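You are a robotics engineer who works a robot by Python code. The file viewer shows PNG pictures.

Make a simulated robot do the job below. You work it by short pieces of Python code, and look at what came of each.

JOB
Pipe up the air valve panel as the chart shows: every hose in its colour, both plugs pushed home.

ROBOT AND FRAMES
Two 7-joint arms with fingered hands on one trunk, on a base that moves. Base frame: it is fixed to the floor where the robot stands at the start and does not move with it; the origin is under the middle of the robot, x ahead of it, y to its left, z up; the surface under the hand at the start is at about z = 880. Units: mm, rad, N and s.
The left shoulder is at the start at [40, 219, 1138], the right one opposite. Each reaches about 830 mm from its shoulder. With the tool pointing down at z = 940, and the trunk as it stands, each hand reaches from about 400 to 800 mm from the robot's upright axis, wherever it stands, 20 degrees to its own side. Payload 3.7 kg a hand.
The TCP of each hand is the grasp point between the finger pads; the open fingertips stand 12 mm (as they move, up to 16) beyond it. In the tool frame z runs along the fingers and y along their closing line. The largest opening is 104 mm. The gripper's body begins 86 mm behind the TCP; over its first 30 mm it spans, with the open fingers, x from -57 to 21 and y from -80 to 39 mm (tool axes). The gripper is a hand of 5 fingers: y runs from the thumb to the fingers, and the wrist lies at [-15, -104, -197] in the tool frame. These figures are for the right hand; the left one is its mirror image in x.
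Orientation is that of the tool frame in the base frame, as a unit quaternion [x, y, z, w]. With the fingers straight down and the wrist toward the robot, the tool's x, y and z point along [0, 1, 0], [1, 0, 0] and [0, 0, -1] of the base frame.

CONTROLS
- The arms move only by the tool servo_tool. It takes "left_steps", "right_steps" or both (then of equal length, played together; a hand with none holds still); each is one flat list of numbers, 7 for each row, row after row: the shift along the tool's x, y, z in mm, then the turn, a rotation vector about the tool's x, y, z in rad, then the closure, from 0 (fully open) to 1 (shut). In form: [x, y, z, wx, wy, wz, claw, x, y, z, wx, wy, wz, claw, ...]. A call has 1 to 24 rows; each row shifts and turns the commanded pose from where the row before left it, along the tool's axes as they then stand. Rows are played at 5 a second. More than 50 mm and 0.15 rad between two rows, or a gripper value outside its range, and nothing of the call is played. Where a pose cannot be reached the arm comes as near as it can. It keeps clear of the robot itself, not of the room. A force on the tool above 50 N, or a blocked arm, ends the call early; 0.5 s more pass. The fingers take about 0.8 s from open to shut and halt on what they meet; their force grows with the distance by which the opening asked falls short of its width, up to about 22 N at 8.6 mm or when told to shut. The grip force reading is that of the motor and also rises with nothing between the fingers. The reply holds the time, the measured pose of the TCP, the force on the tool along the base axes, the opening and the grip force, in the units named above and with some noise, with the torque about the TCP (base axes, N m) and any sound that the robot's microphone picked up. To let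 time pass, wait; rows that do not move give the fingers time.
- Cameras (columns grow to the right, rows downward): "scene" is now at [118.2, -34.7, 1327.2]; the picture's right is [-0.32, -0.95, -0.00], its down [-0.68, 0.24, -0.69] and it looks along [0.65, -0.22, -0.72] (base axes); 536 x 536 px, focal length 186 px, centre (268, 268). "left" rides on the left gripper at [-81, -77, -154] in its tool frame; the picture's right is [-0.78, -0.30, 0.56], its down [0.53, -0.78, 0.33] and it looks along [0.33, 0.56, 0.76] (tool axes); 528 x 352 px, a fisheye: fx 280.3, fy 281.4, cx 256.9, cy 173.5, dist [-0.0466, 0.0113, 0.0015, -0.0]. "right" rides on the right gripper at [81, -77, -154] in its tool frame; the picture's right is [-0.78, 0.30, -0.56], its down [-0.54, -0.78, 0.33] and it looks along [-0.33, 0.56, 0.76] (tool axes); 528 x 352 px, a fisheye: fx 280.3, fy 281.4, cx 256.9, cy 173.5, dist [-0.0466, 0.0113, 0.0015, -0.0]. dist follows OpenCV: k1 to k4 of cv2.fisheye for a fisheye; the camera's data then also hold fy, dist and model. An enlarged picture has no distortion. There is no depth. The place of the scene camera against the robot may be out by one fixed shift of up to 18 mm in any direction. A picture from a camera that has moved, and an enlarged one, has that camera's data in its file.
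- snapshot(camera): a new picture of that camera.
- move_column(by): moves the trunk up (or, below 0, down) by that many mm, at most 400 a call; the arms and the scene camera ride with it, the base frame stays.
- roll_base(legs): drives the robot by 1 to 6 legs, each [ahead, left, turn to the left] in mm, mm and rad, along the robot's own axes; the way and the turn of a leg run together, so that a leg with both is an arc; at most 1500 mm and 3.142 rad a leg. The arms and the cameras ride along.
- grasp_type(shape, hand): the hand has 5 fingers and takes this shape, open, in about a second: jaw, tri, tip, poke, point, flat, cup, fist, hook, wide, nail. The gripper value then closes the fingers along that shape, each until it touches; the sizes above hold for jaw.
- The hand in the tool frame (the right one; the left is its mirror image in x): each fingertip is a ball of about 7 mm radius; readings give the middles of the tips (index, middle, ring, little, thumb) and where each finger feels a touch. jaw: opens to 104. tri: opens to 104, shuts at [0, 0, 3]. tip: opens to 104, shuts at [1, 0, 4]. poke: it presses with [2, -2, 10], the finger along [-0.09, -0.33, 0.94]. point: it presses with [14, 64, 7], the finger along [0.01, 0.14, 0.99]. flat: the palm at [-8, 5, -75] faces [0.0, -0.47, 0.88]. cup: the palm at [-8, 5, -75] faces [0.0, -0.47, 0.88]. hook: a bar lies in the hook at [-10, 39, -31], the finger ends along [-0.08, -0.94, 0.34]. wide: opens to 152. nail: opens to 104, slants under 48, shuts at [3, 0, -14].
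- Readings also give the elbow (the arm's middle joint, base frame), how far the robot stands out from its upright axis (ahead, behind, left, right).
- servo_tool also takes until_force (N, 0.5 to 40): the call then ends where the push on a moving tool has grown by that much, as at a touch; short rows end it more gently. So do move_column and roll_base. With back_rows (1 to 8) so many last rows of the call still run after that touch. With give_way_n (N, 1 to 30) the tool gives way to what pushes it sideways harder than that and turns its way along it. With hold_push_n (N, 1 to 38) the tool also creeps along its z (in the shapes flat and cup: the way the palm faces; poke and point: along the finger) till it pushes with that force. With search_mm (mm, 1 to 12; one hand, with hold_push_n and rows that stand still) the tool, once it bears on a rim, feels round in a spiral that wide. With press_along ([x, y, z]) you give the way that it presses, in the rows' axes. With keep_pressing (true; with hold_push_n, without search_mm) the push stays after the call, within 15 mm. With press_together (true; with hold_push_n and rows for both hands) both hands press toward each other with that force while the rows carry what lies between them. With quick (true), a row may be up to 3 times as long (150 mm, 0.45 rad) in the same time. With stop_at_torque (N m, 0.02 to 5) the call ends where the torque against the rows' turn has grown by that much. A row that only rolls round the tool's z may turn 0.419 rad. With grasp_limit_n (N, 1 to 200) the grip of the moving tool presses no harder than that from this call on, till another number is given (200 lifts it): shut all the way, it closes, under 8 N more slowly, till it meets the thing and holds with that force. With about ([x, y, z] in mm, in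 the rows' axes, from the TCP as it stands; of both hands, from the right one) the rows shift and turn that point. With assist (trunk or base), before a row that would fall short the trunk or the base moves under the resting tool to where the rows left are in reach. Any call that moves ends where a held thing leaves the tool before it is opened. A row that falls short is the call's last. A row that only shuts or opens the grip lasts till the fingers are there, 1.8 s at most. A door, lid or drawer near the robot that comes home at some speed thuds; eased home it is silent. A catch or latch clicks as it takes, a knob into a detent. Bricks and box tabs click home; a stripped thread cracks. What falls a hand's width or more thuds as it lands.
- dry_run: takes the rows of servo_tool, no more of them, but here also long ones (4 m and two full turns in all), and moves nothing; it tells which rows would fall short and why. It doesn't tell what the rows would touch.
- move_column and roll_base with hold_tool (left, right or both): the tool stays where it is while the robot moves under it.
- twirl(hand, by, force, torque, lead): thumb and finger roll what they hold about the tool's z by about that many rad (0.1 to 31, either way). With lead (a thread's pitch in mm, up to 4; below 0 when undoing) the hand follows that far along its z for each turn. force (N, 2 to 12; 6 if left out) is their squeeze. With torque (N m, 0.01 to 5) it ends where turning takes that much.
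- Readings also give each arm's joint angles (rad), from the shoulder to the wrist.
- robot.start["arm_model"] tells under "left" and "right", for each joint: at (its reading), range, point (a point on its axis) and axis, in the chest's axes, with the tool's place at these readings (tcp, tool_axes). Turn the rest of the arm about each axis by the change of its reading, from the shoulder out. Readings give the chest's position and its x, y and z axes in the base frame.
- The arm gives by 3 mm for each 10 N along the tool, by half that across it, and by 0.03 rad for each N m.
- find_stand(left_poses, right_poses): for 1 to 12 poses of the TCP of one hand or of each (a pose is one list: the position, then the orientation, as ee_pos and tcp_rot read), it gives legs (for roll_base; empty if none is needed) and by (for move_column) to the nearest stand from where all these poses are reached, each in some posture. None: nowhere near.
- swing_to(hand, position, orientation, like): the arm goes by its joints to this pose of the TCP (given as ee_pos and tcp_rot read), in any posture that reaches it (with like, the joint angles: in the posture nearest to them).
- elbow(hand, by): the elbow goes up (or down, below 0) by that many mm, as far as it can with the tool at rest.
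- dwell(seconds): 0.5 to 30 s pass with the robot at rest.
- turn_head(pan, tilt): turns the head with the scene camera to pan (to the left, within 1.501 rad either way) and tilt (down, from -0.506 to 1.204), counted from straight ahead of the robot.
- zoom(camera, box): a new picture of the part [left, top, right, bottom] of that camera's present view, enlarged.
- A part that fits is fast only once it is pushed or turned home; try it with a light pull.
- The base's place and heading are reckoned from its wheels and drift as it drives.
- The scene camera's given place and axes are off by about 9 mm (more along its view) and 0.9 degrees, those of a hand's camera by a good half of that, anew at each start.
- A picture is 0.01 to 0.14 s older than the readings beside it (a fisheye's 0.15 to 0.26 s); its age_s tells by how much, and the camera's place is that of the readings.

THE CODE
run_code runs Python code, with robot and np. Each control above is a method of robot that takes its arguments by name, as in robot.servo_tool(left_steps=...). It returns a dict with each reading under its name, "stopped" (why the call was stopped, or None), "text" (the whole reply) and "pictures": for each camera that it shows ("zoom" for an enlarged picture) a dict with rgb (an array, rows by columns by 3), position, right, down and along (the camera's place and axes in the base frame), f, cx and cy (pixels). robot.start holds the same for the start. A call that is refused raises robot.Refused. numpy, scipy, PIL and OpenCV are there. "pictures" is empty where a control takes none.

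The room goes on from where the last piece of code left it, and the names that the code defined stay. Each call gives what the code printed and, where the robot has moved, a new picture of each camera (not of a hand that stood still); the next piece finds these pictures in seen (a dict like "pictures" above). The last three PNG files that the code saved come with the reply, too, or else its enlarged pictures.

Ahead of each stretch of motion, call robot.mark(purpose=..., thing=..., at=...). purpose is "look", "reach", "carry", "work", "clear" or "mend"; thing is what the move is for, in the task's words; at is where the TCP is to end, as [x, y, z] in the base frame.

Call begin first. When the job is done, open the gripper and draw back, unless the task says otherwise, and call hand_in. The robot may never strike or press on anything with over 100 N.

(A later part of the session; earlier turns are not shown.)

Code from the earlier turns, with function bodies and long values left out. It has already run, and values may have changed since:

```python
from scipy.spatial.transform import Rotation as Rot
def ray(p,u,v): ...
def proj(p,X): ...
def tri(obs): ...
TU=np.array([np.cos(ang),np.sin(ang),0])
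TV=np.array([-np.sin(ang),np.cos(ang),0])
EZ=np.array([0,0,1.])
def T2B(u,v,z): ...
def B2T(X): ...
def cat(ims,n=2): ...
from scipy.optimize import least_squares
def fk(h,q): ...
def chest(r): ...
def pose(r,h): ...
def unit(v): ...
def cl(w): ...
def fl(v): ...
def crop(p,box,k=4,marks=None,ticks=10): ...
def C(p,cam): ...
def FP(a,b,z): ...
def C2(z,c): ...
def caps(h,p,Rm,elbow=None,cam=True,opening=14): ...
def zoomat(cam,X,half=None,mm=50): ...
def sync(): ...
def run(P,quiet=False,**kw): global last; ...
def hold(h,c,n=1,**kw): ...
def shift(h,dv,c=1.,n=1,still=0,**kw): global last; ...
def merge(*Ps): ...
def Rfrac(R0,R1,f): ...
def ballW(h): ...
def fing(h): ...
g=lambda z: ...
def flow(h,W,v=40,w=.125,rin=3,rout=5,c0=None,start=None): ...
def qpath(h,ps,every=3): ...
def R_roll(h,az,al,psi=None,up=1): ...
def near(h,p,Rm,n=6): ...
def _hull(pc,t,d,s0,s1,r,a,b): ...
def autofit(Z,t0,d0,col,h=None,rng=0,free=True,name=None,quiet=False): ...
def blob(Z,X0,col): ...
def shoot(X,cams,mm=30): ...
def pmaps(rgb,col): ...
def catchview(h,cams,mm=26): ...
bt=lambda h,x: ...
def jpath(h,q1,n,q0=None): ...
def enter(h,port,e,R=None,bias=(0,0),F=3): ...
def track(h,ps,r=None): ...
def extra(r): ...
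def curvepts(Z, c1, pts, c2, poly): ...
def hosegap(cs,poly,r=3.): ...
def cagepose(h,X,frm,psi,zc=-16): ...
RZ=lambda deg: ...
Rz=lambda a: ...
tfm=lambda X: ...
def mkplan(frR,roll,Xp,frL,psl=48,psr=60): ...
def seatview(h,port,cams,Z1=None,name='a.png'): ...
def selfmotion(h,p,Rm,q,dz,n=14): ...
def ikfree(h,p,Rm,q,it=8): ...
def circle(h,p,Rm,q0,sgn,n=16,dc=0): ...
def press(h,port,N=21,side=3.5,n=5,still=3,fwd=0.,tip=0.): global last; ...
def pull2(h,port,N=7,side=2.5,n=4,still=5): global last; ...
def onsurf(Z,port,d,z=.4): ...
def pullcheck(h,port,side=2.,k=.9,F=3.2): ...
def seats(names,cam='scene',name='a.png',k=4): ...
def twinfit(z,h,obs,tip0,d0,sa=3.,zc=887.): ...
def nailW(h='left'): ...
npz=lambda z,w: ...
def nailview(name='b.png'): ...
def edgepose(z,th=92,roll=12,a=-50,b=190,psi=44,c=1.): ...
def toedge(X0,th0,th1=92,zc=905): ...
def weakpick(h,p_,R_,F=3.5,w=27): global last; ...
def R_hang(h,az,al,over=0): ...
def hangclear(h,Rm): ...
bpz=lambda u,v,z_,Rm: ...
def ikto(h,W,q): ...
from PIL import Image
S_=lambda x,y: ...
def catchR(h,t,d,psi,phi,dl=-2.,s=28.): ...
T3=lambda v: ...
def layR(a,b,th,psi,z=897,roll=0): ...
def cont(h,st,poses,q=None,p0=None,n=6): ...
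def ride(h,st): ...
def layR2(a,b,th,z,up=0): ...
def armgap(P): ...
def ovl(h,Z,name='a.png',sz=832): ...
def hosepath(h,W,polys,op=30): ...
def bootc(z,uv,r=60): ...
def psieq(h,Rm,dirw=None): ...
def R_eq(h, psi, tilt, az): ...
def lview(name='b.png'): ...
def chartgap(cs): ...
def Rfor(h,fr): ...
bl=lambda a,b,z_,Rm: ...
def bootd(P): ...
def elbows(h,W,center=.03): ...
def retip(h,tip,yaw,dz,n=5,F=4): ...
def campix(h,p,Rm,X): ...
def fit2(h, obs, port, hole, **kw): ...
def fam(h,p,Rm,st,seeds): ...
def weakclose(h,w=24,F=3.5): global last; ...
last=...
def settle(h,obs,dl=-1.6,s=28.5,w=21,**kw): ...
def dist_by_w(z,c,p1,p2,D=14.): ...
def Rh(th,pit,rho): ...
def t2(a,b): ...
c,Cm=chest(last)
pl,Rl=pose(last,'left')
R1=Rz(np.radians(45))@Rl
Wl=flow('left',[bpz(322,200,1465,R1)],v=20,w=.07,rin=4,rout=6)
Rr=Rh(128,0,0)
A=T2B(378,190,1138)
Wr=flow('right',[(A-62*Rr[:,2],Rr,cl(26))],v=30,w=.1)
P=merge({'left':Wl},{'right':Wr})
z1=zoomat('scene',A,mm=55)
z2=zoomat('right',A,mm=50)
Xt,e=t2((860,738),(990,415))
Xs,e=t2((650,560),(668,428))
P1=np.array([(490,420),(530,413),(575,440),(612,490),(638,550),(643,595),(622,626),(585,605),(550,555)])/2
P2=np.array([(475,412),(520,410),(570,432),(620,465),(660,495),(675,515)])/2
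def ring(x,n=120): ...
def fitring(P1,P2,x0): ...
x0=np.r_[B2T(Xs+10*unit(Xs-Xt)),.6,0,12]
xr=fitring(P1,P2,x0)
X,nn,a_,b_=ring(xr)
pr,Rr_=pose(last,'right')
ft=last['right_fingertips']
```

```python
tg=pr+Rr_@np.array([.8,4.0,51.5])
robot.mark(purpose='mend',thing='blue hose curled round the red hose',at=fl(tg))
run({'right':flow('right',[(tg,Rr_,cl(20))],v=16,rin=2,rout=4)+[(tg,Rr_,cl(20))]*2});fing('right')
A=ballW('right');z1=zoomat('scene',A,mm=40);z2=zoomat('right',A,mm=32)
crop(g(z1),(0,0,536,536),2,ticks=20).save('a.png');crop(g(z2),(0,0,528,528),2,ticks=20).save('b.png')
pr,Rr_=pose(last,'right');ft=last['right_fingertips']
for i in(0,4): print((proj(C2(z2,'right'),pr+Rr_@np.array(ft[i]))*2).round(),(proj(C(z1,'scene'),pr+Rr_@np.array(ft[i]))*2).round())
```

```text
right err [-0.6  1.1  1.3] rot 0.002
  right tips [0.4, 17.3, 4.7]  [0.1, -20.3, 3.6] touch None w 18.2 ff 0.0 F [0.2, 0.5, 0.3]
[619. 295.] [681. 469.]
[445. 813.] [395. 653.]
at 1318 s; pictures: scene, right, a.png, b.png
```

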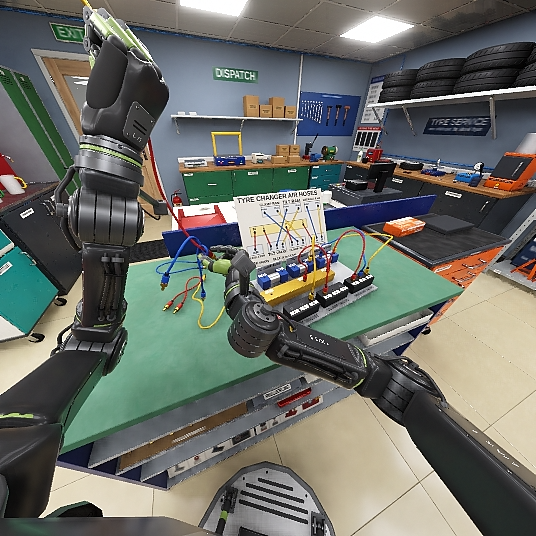

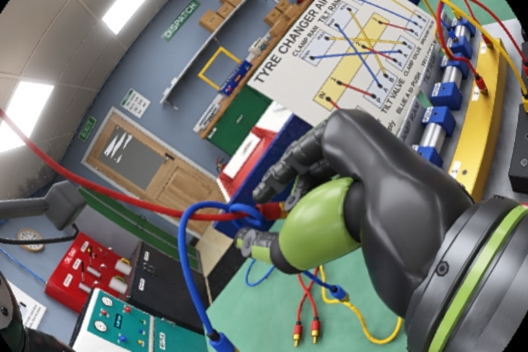

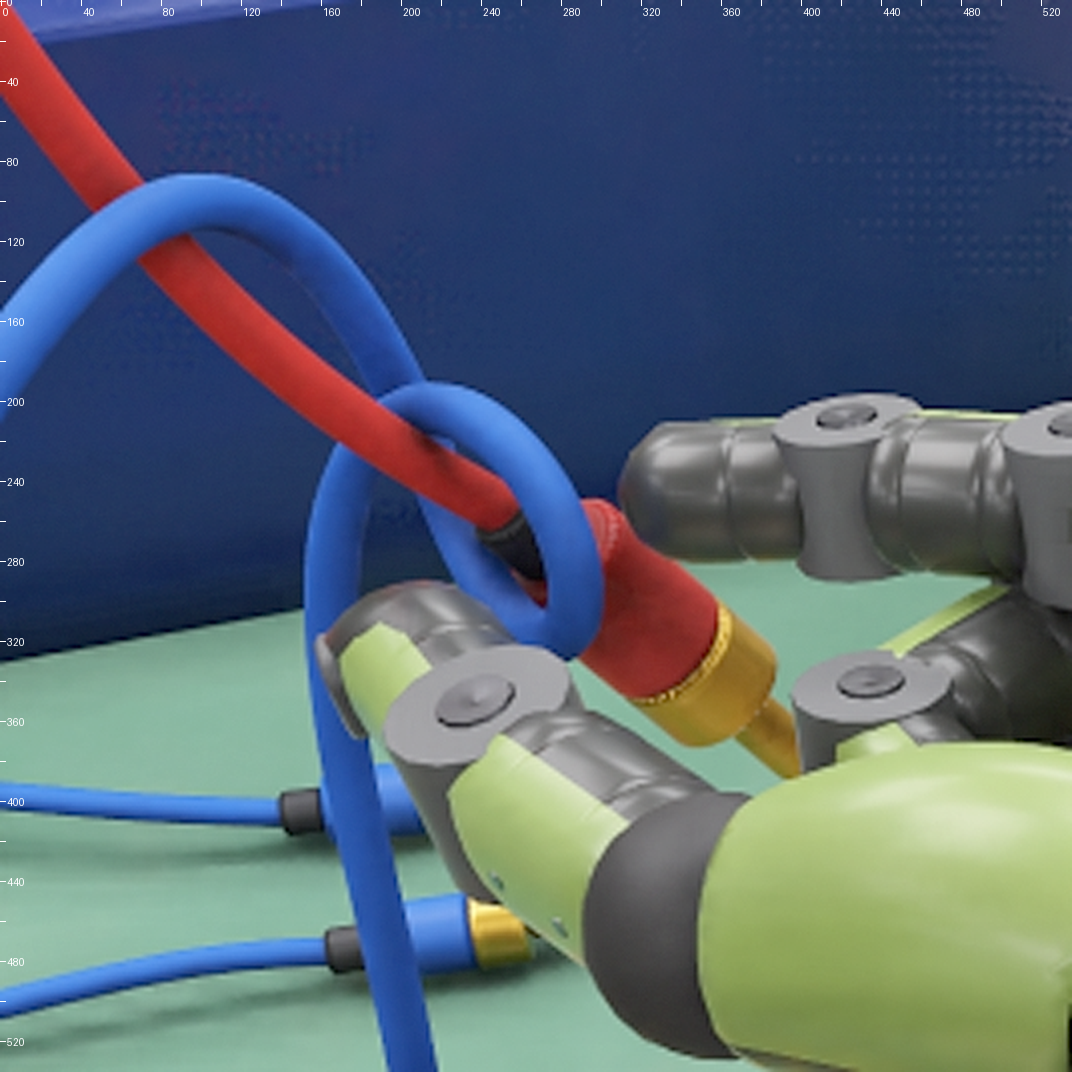

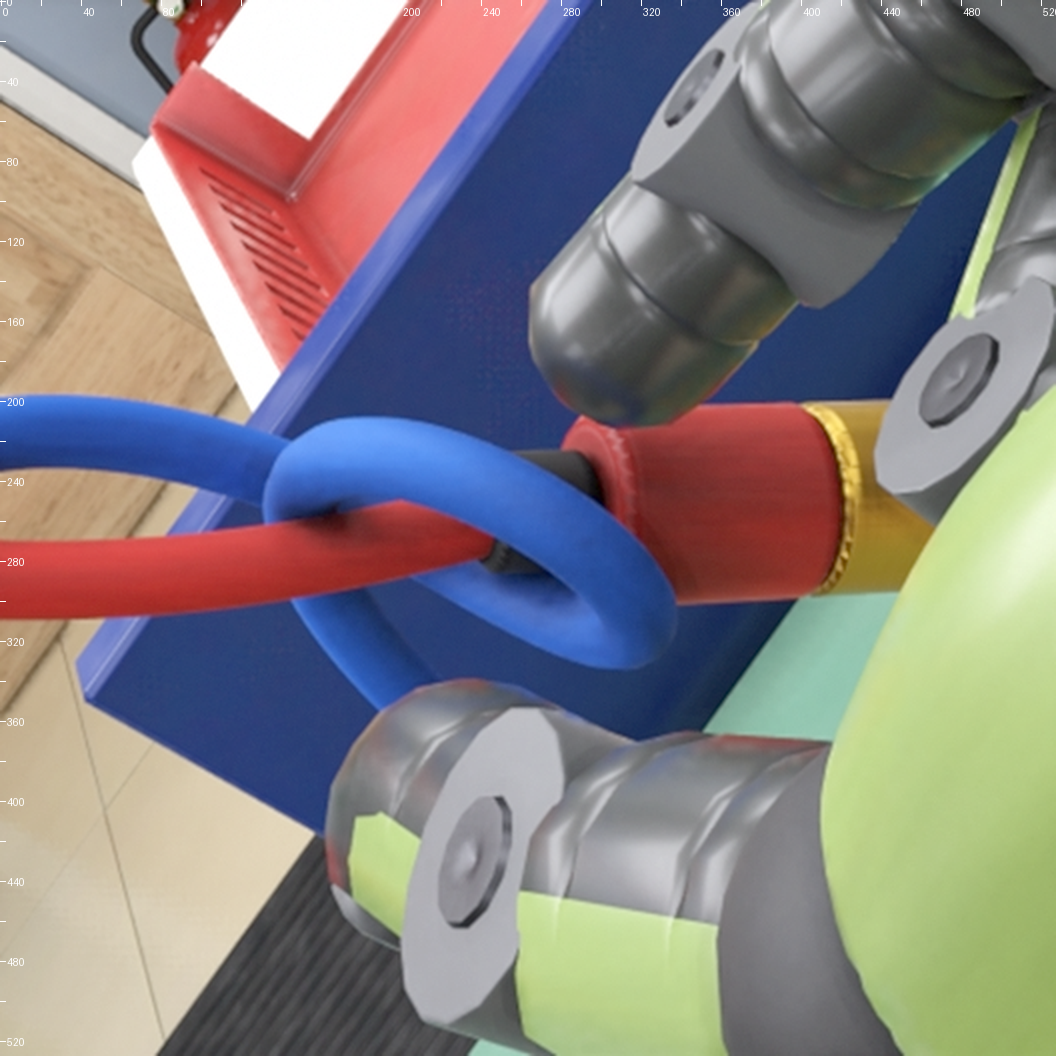

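```python
poly=np.array([(430,405),(470,412),(510,440),(545,485),(568,535),(576,580),(568,620),(548,636)])/2
tt=np.linspace(0,len(poly)-1,300);pp=np.c_[np.interp(tt,range(len(poly)),poly[:,0]),np.interp(tt,range(len(poly)),poly[:,1])]
for uv in [(400,458),(460,470),(520,497),(570,530),(615,572),(635,620)]:
    b=min((tri([(C2(z2,'right'),uv[0]/2,uv[1]/2),(C(z1,'scene'),*q)]) for q in pp),key=lambda r:r[1][0]);print(uv,(Rr_.T@(b[0]-pr)).round(1),b[1])
for nm,a,b in(('index',(690,490),(620,332)),('thumb',(410,655),(435,790))):
    X,e=t2(a,b);print(nm,(Rr_.T@(X-pr)).round(1),e)
```

```text
(400, 458) [12.8 -4.1 -0.2] [0.0, 0.0]
(460, 470) [ 8.8 -2.5 -0. ] [0.0, 0.0]
(520, 497) [ 5.3 -2.9 -1.8] [0.0, 0.0]
(570, 530) [ 1.2 -2.8 -1.5] [0.0, 0.0]
(615, 572) [-3.9 -2.3  0.8] [0.0, 0.0]
(635, 620) [-8.4 -2.1  4.9] [0.1, 0.1]
index [ 4.4  9.5 -4.5] [0.5, 0.5]
thumb [  2.7 -21.5  -0.6] [0.7, 0.7]
at 1318 s; pictures: none, as the robot has not moved
```

```python
robot.mark(purpose='mend',thing='blue hose curled round the red hose',at=fl(pr))
hold('right',1.,n=3,grasp_limit_n=15);fing('right');fing('left')
A=ballW('right');z1=zoomat('scene',A,mm=40);z2=zoomat('right',A,mm=32)
cat([g(z1),g(z2)],2).resize((1608,804),Image.LANCZOS).save('a.png')
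```

```text
right tips [1.0, 5.0, 4.6]  [0.8, -10.3, 3.9] touch None w 0.0 ff 15.5 F [-0.8, 0.0, 0.1]
  left tips [-1.0, 10.0, 3.6]  [-0.1, -12.1, 2.5] touch [[-0.3, 5.9, 3.1], None, None, None, [-1.3, -7.4, 2.2]] w 8.8 ff 21.8 F [0.7, 0.3, -0.1]
at 1323 s; pictures: scene, right, a.png
```

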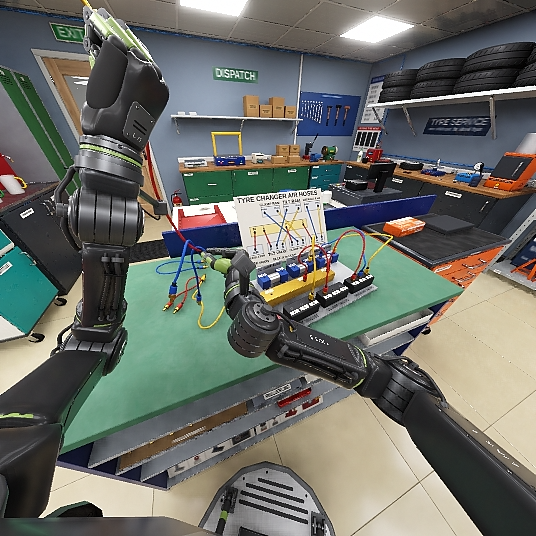

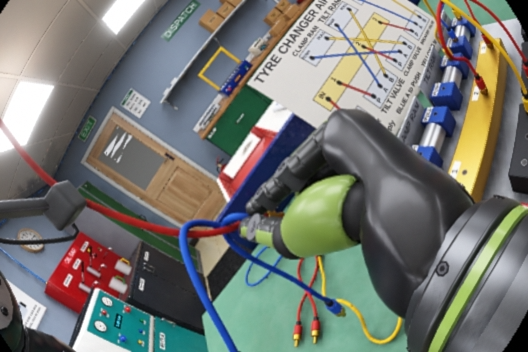

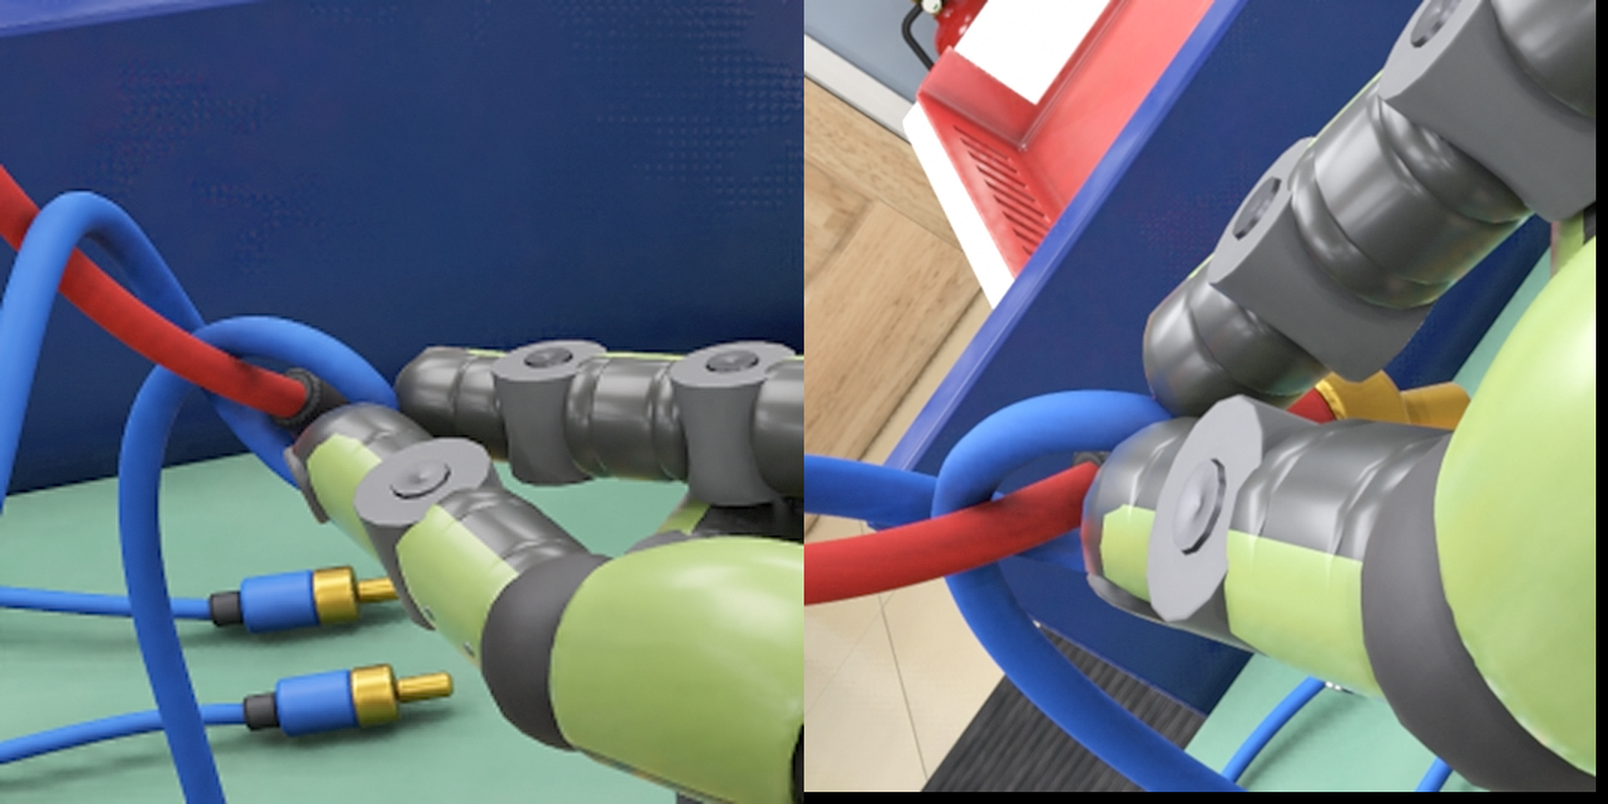

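```python
pr,Rr_=pose(last,'right');Bc=np.array([.9,-2.6,4.2]);A=pr+Rr_@Bc
R2=Rr_@Rot.from_rotvec([0,0,np.radians(48)]).as_matrix()
W=flow('right',[(A-4*EZ-R2@Bc,R2,1.)],v=20,w=.08,rin=2,rout=3);track('right',W)
robot.mark(purpose='mend',thing='blue hose curled round the red hose',at=fl(W[-1][0]))
run({'right':W});fing('right');fing('left')
A=ballW('right');z1=zoomat('scene',A,mm=55);z2=zoomat('right',A,mm=45)
cat([g(z1),g(z2)],2).resize((1608,804),Image.LANCZOS).save('a.png')
```

```text
track right end [ 0.83 -0.26 -0.86  1.87  0.18 -1.49  2.72] min margin 0.14 maxerr 0.0 elbow over table z 9999
   right err [ 1.4 -1.  -0.4] rot 0.008
  right tips [1.0, 5.0, 4.6]  [0.8, -10.3, 3.9] touch None w 0.0 ff 15.3 F [0.5, 0.7, 0.0]
  left tips [-1.0, 10.0, 3.6]  [-0.1, -12.1, 2.5] touch [[-0.8, 5.9, 3.3], None, None, None, [-0.2, -7.0, 2.2]] w 8.8 ff 22.2 F [0.7, -0.6, -0.8]
at 1327 s; pictures: scene, right, a.png
```

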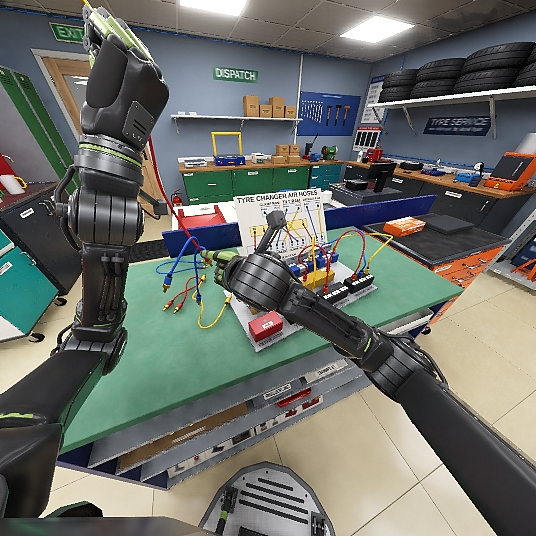

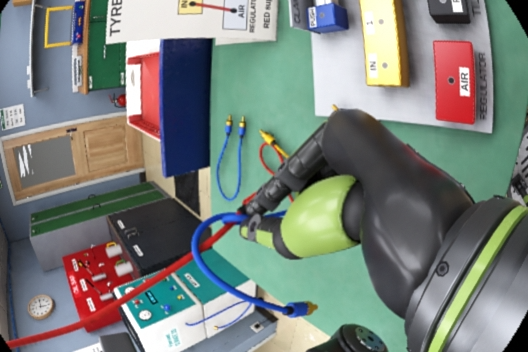

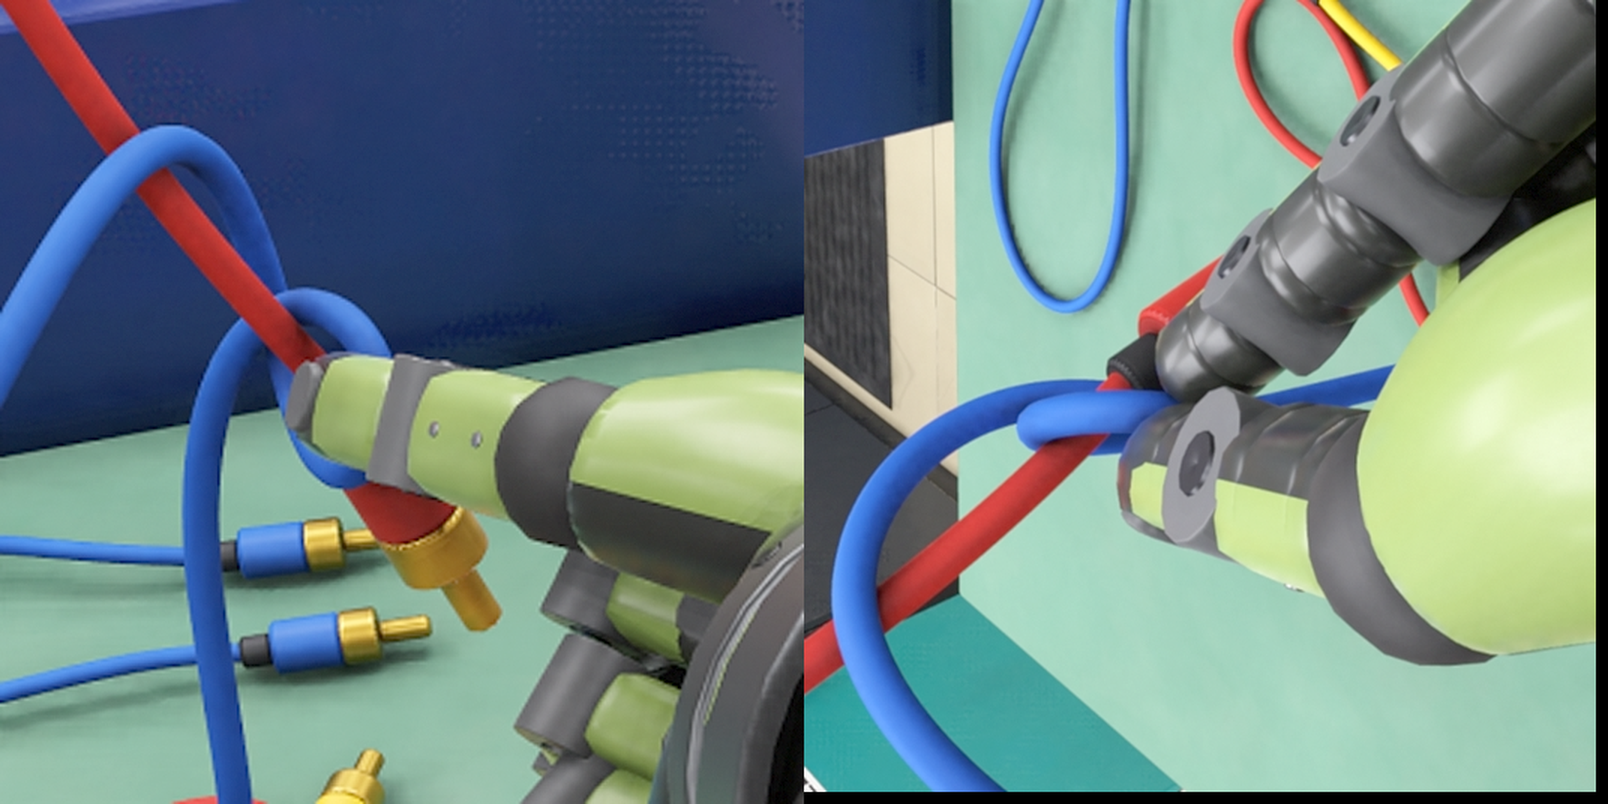

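```python
dv=T2B(8,-8,-36)-T2B(0,0,0)
robot.mark(purpose='mend',thing='blue hose curled round the red hose',at=fl(pose(last,'right')[0]+dv))
shift('right',dv,n=9,until_force=4);fing('right');fing('left');print(B2T(ballW('right')))
A=ballW('right');z1=zoomat('scene',A+15*EZ,mm=65);z2=zoomat('right',A+10*EZ,mm=55)
cat([g(z1),g(z2)],2).resize((1608,804),Image.LANCZOS).save('a.png')
```

```text
right tips [4.0, 5.6, 4.8]  [1.0, -10.2, 4.1] touch None w 0.0 ff 10.9 F [-0.7, -0.1, 3.0]
  left tips [-1.0, 10.0, 3.6]  [-0.8, -12.9, 1.8] touch [[-0.8, 6.1, 3.0], None, None, None, [-1.1, -7.7, 1.9]] w 8.8 ff 21.8 F [0.9, 0.8, -3.7]
[ 390.8  179.3 1099.2]
at 1332 s; pictures: scene, right, a.png
```

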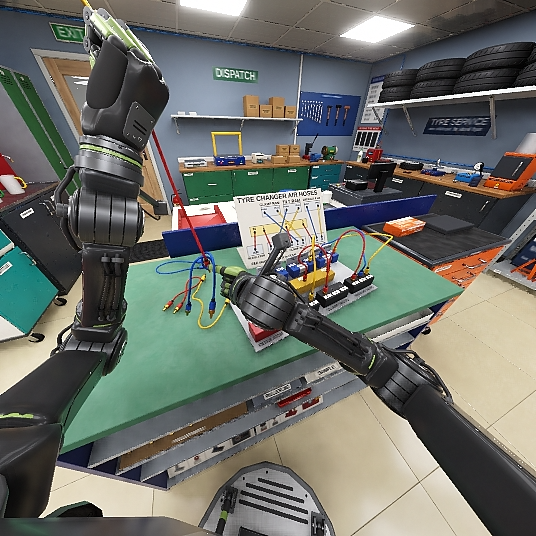

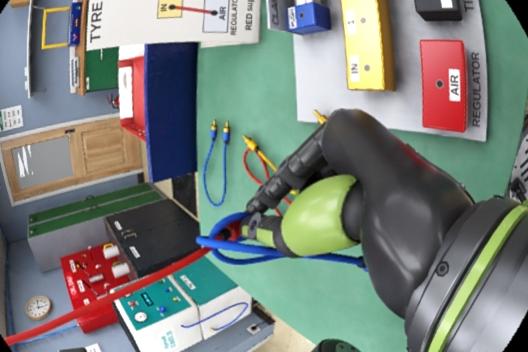

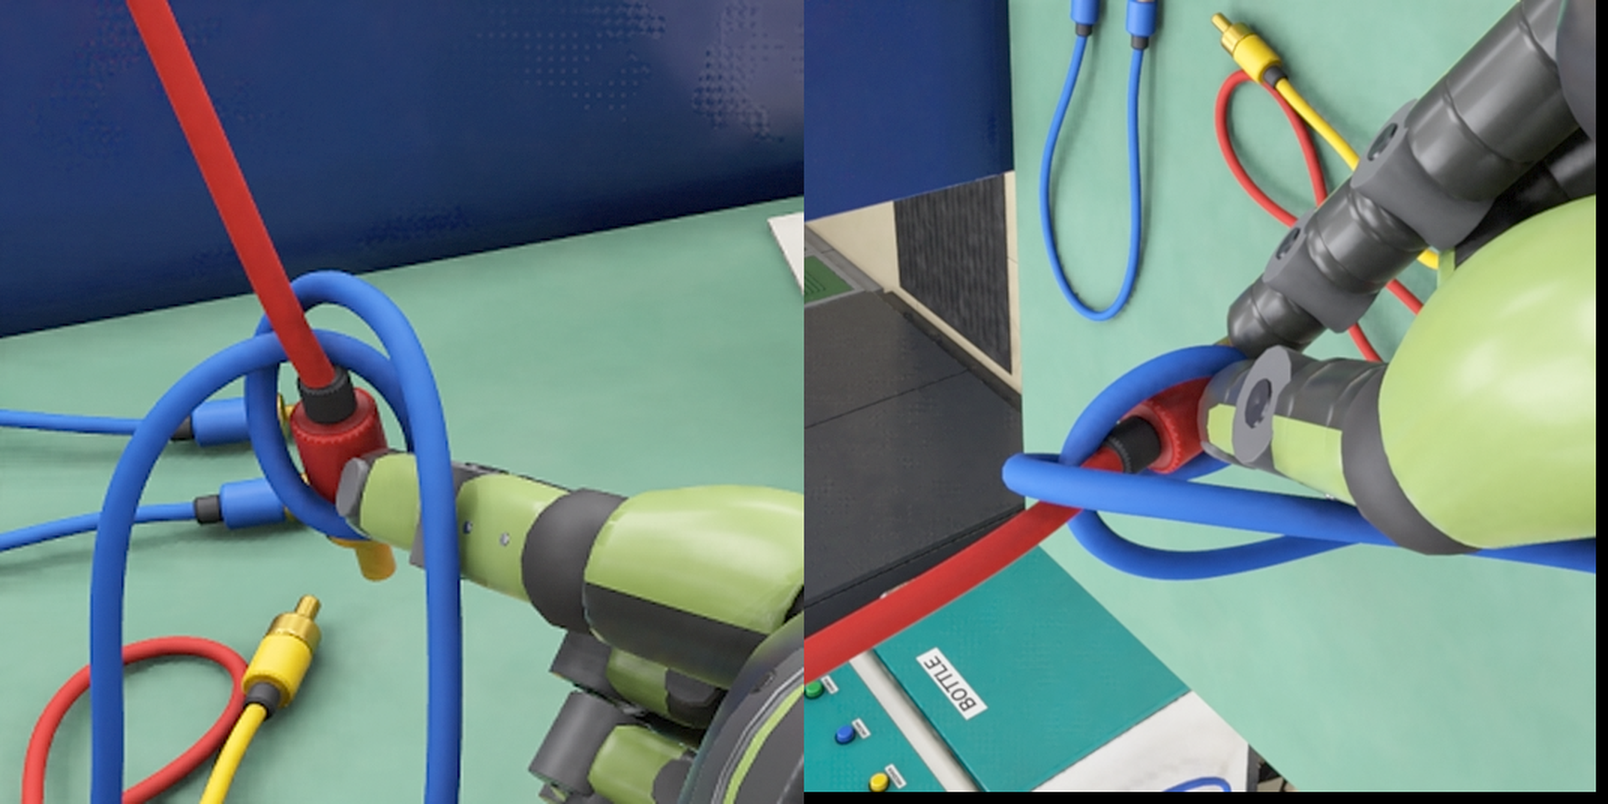

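```python
dv=T2B(-3,6,-36)-T2B(0,0,0)
robot.mark(purpose='mend',thing='blue hose curled round the red hose',at=fl(pose(last,'right')[0]+dv))
shift('right',dv,n=9,until_force=3);fing('right');fing('left');print(B2T(ballW('right')))
A=ballW('right');z1=zoomat('scene',A+20*EZ,mm=85);z2=zoomat('right',A+20*EZ,mm=65)
cat([g(z1),g(z2)],2).resize((1608,804),Image.LANCZOS).save('a.png')
```

```text
right tips [0.8, 6.0, 4.6]  [-1.0, -9.2, 4.2] touch None w 0.0 ff 15.1 F [-1.1, 0.4, 0.5]
  left tips [-1.0, 10.0, 3.6]  [-0.8, -12.9, 1.8] touch [[-0.8, 5.5, 2.6], None, None, None, [-0.5, -6.7, 1.9]] w 8.8 ff 22.4 F [0.3, -0.1, -0.9]
[ 389.4  183.1 1061.8]
at 1338 s; pictures: scene, right, a.png
```

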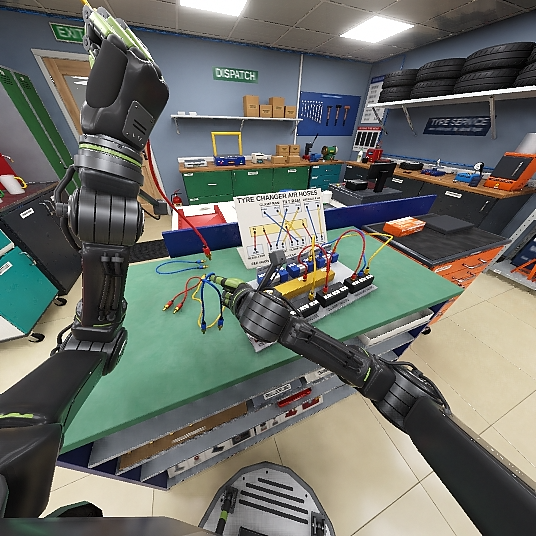

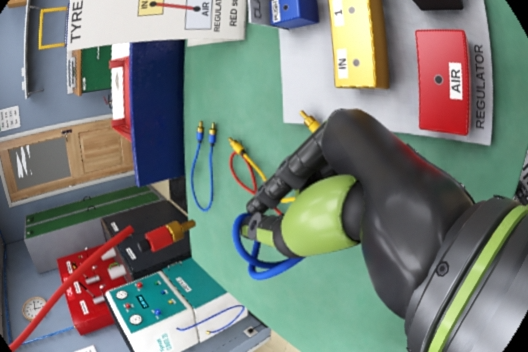

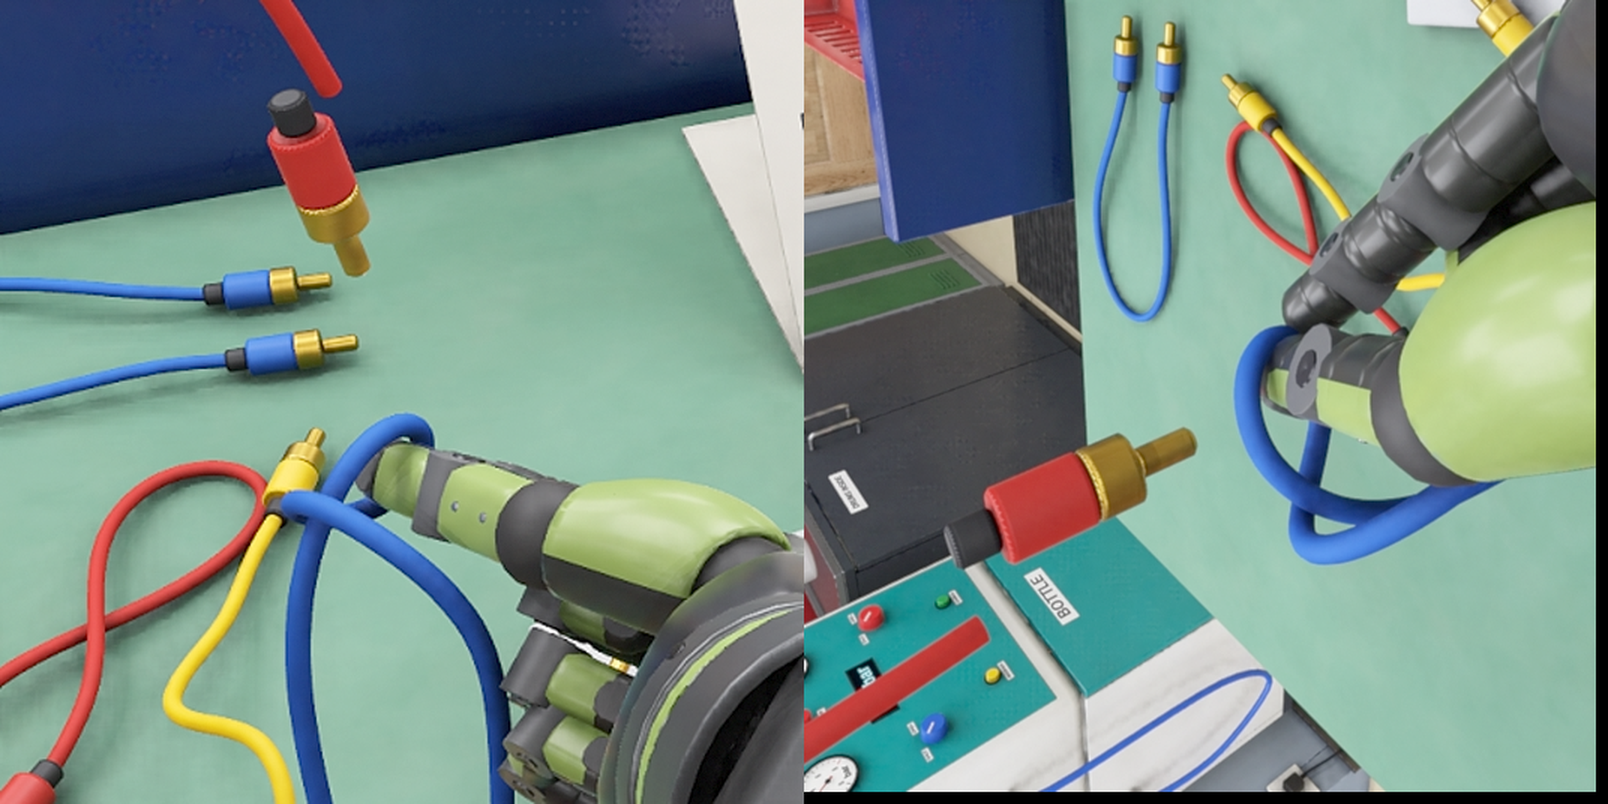

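```python
robot.dwell(seconds=1.5);sync()
z1=zoomat('scene',T2B(380,185,1040),mm=150);z2=zoomat('right',T2B(400,205,1130),mm=70)
crop(g(z1),(0,0,536,536),2,ticks=20).save('a.png');crop(g(z2),(0,0,528,528),2,ticks=20).save('b.png')
```

```text
at 1344 s; pictures: scene, a.png, b.png
```

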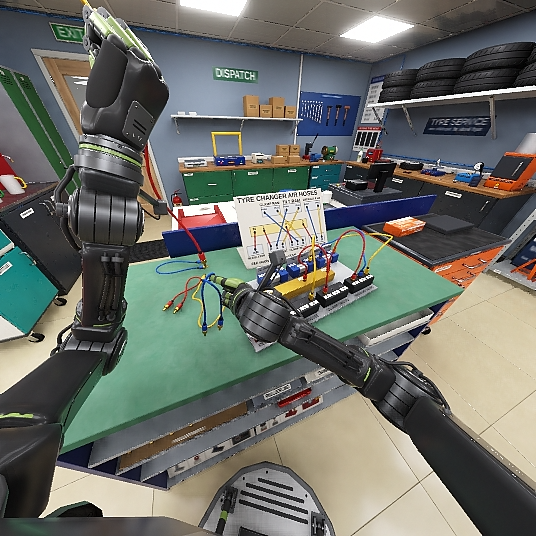

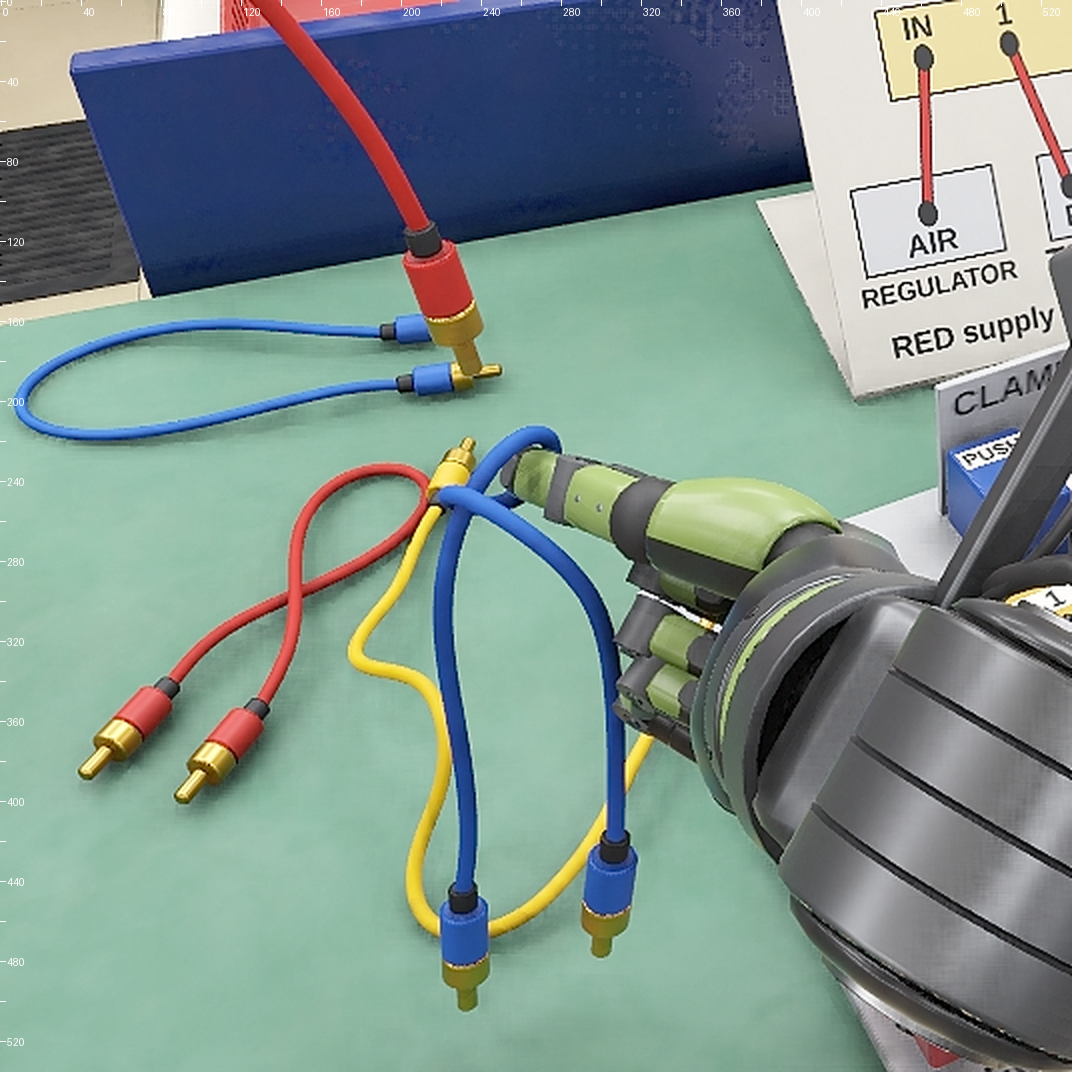

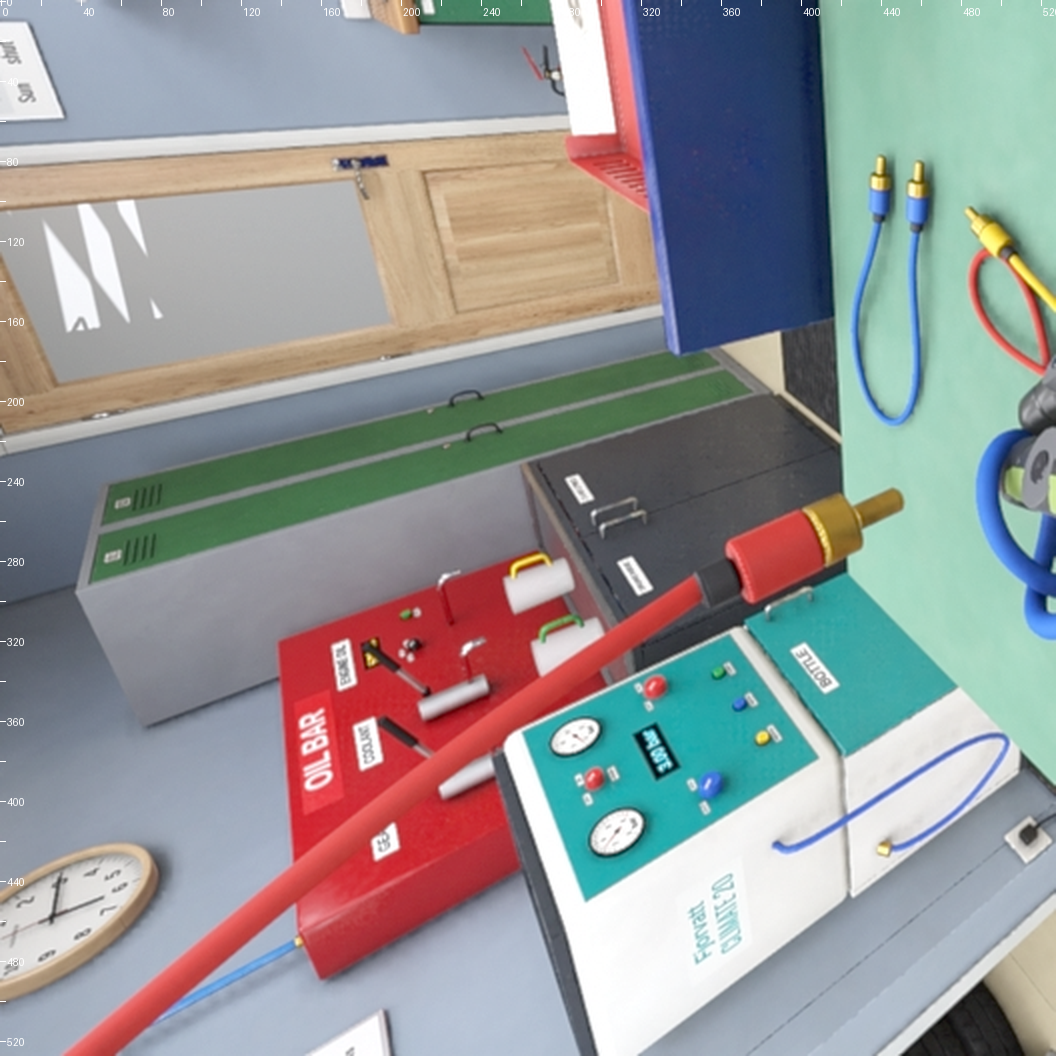

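```python
za=zoomat('scene',T2B(378,180,925),mm=45)
crop(g(za),(0,0,536,536),2,ticks=20).save('a.png')
for nm,uv in(('L tip',(467,1003)),('L boot',(463,890)),('R tip',(601,950)),('R boot',(615,842)),('cross',(445,495))):
    o,d=ray(C(z1,'scene'),uv[0]/2,uv[1]/2);print(nm,[B2T(o+d*((v_-B2T(o)[1])/(d@TV))).round().astype(int).tolist() for v_ in(140,160,180,200)])
print([B2T(FP(-55,b,888)).round() for b in(-40,30,60,90,120,152)])
print(np.round(last['right_joint angles'],2))
```

```text
L tip [[330, 140, 902], [327, 160, 875], [324, 180, 848], [321, 200, 821]]
L boot [[339, 140, 954], [336, 160, 930], [334, 180, 906], [331, 200, 882]]
R tip [[372, 140, 908], [371, 160, 882], [371, 180, 855], [370, 200, 828]]
R boot [[383, 140, 956], [383, 160, 932], [383, 180, 908], [383, 200, 884]]
cross [[361, 140, 1098], [360, 160, 1082], [359, 180, 1066], [358, 200, 1051]]
[array([450.,  60., 888.]), array([440., 129., 888.]), array([435., 159., 888.]), array([431., 189., 888.]), array([426., 218., 888.]), array([422., 250., 888.])]
[ 0.9 -0.  -1.1  1.9  0.2 -1.3  3. ]
at 1344 s; pictures: a.png
```

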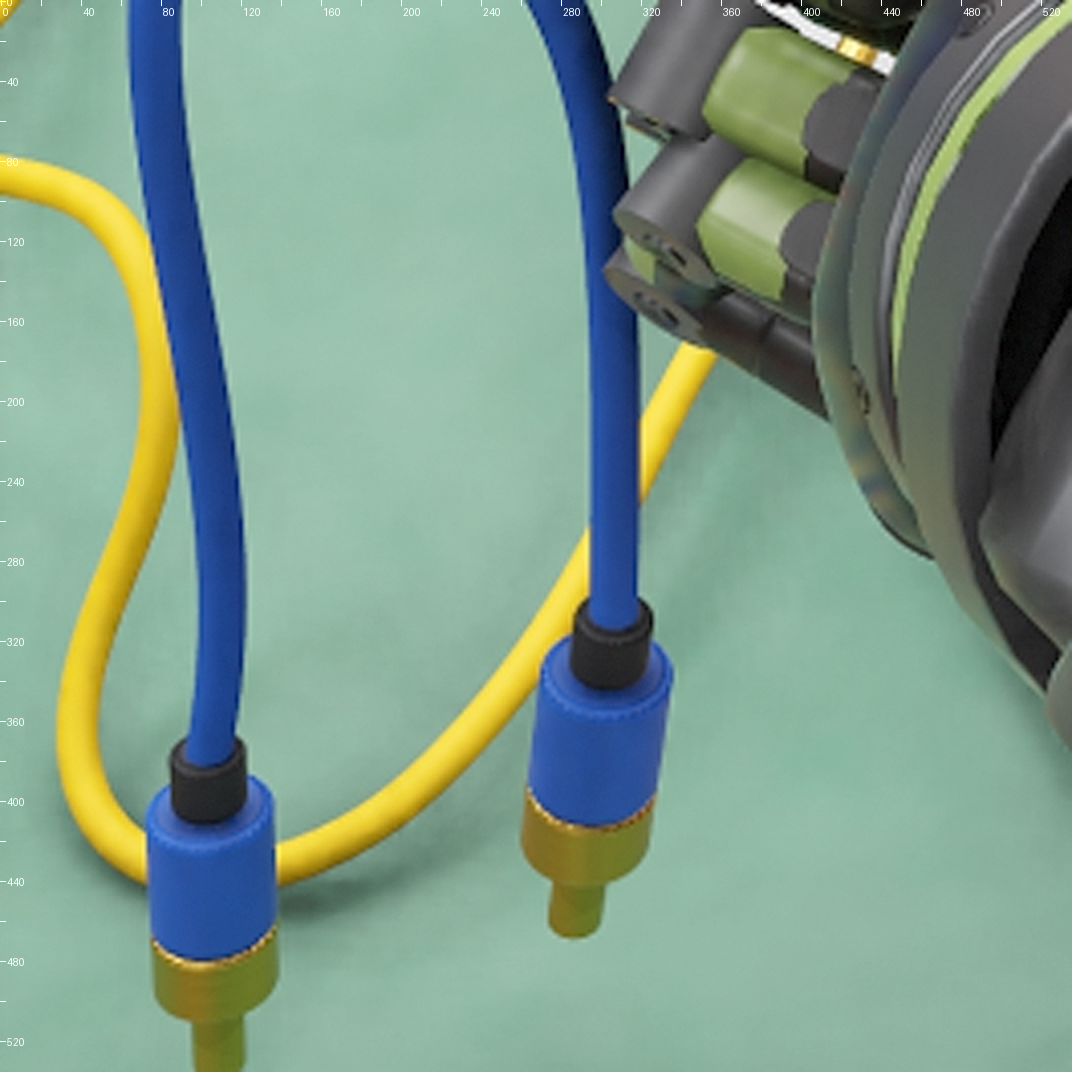

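```python
print('L',B2T(dist_by_w(za,'scene',(148/2,870/2),(276/2,860/2))),'R',B2T(dist_by_w(za,'scene',(533/2,735/2),(665/2,745/2))))
zb=zoomat('scene',T2B(255,292,887),mm=45)
crop(g(zb),(0,0,536,536),2,ticks=20).save('a.png')
c,Cm=chest(last);pr,Rr_=pose(last,'right');print([T3(Rr_[:,i]) for i in range(3)])
for th,pit,rho in((150,30,20),(160,40,0),(170,40,0),(165,30,30),(175,45,10)):
    Rq=Rh(th,pit,rho);Rm_=Rfrac(Rr_,Rq,.5)
    r_=cont('right',(c,Cm),[(T2B(470,190,1075),Rr_),(T2B(400,140,1000),Rm_),(T2B(330,110,940),Rq),(T2B(290,90,915),Rq)]);print(th,pit,rho,r_[0],np.round(r_[1],1),B2T(c+Cm@fk('right',r_[1])[2][3]).round(),'low',min(min(a[2],b[2])-r for a,b,r in caps('right',T2B(290,90,915),Rq)).round())
```

```text
L [334.1 154.  918.9] R [378.9 124.3 958.3]
[array([0.6, 0.5, 0.7]), array([ 0.5,  0.4, -0.8]), array([-0.6,  0.8, -0. ])]
150 30 20 [0.13, 0.4, 0.36, 0.28] [ 0.4 -0.1 -1.2  1.9 -0.1 -1.3  2. ] [ 573. -253.  900.] low 890.0
160 40 0 [0.13, 0.42, 0.46, 0.38] [ 0.6 -0.  -1.3  1.9  0.1 -1.1  1.7] [ 626. -226.  927.] low 904.0
170 40 0 [0.13, 0.42, 0.51, 0.43] [ 0.7  0.  -1.3  1.8  0.4 -0.9  1.5] [ 653. -212.  948.] low 904.0
165 30 30 [0.13, 0.41, 0.43, 0.36] [ 0.7 -0.  -1.3  1.8  0.4 -1.2  2.1] [ 630. -208.  942.] low 889.0
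175 45 10 [0.13, 0.43, 0.46, 0.39] [ 0.9 -0.  -1.4  1.8  0.5 -1.1  1.6] [ 658. -178.  984.] low 903.0
at 1344 s; pictures: a.png
```

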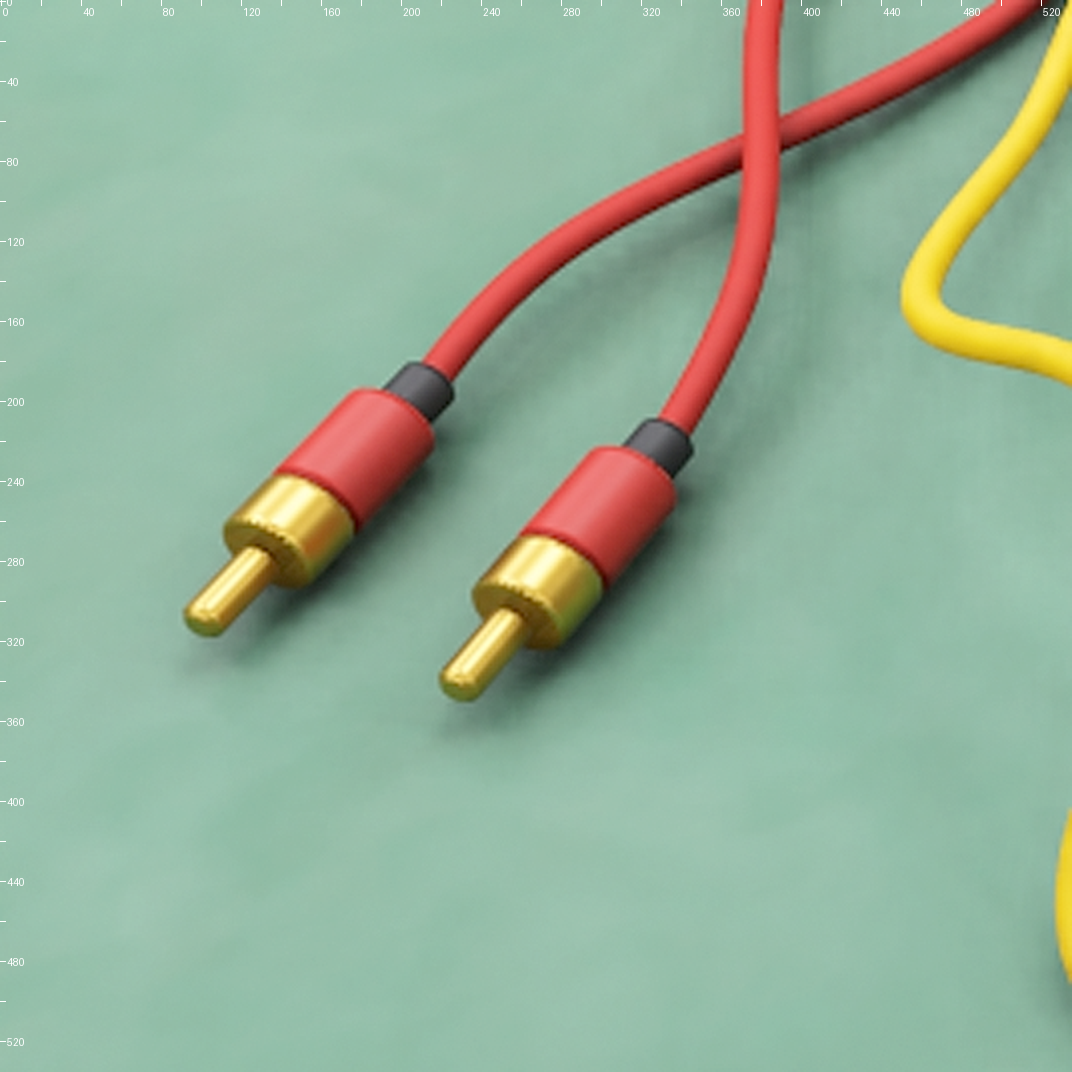

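```python
Rq=Rh(165,40,10)
W=flow('right',[(T2B(432,160,1078),Rfrac(Rr_,Rq,.3),1.),(T2B(490,195,1100),Rq,1.)],v=22,w=.085,rin=3,rout=6);track('right',W);print(len(W),min(armgap({'right':W})),chartgap('right',W) if 0 else '')
robot.mark(purpose='mend',thing='blue hose, to lay it ready at the plate edge',at=fl(W[-1][0]))
run({'right':W+[W[-1]]*4});fing('right')
z1=zoomat('scene',T2B(460,170,990),mm=130);z2=zoomat('right',T2B(460,170,990),mm=130)
crop(g(z1),(0,0,536,536),2,ticks=20).save('a.png');crop(g(z2),(0,0,528,528),2,ticks=20).save('b.png')
```

```text
track right end [ 1.38  0.25 -1.14  1.56  1.19 -1.02  1.42] min margin 0.03 maxerr 0.0 elbow over table z 9999
20 141 
   right err [-0.8  1.2  0. ] rot 0.007
  right tips [0.8, 6.0, 4.6]  [0.0, -9.1, 3.9] touch None w 0.0 ff 15.2 F [-0.5, 0.6, 0.6]
at 1352 s; pictures: scene, right, a.png, b.png
```

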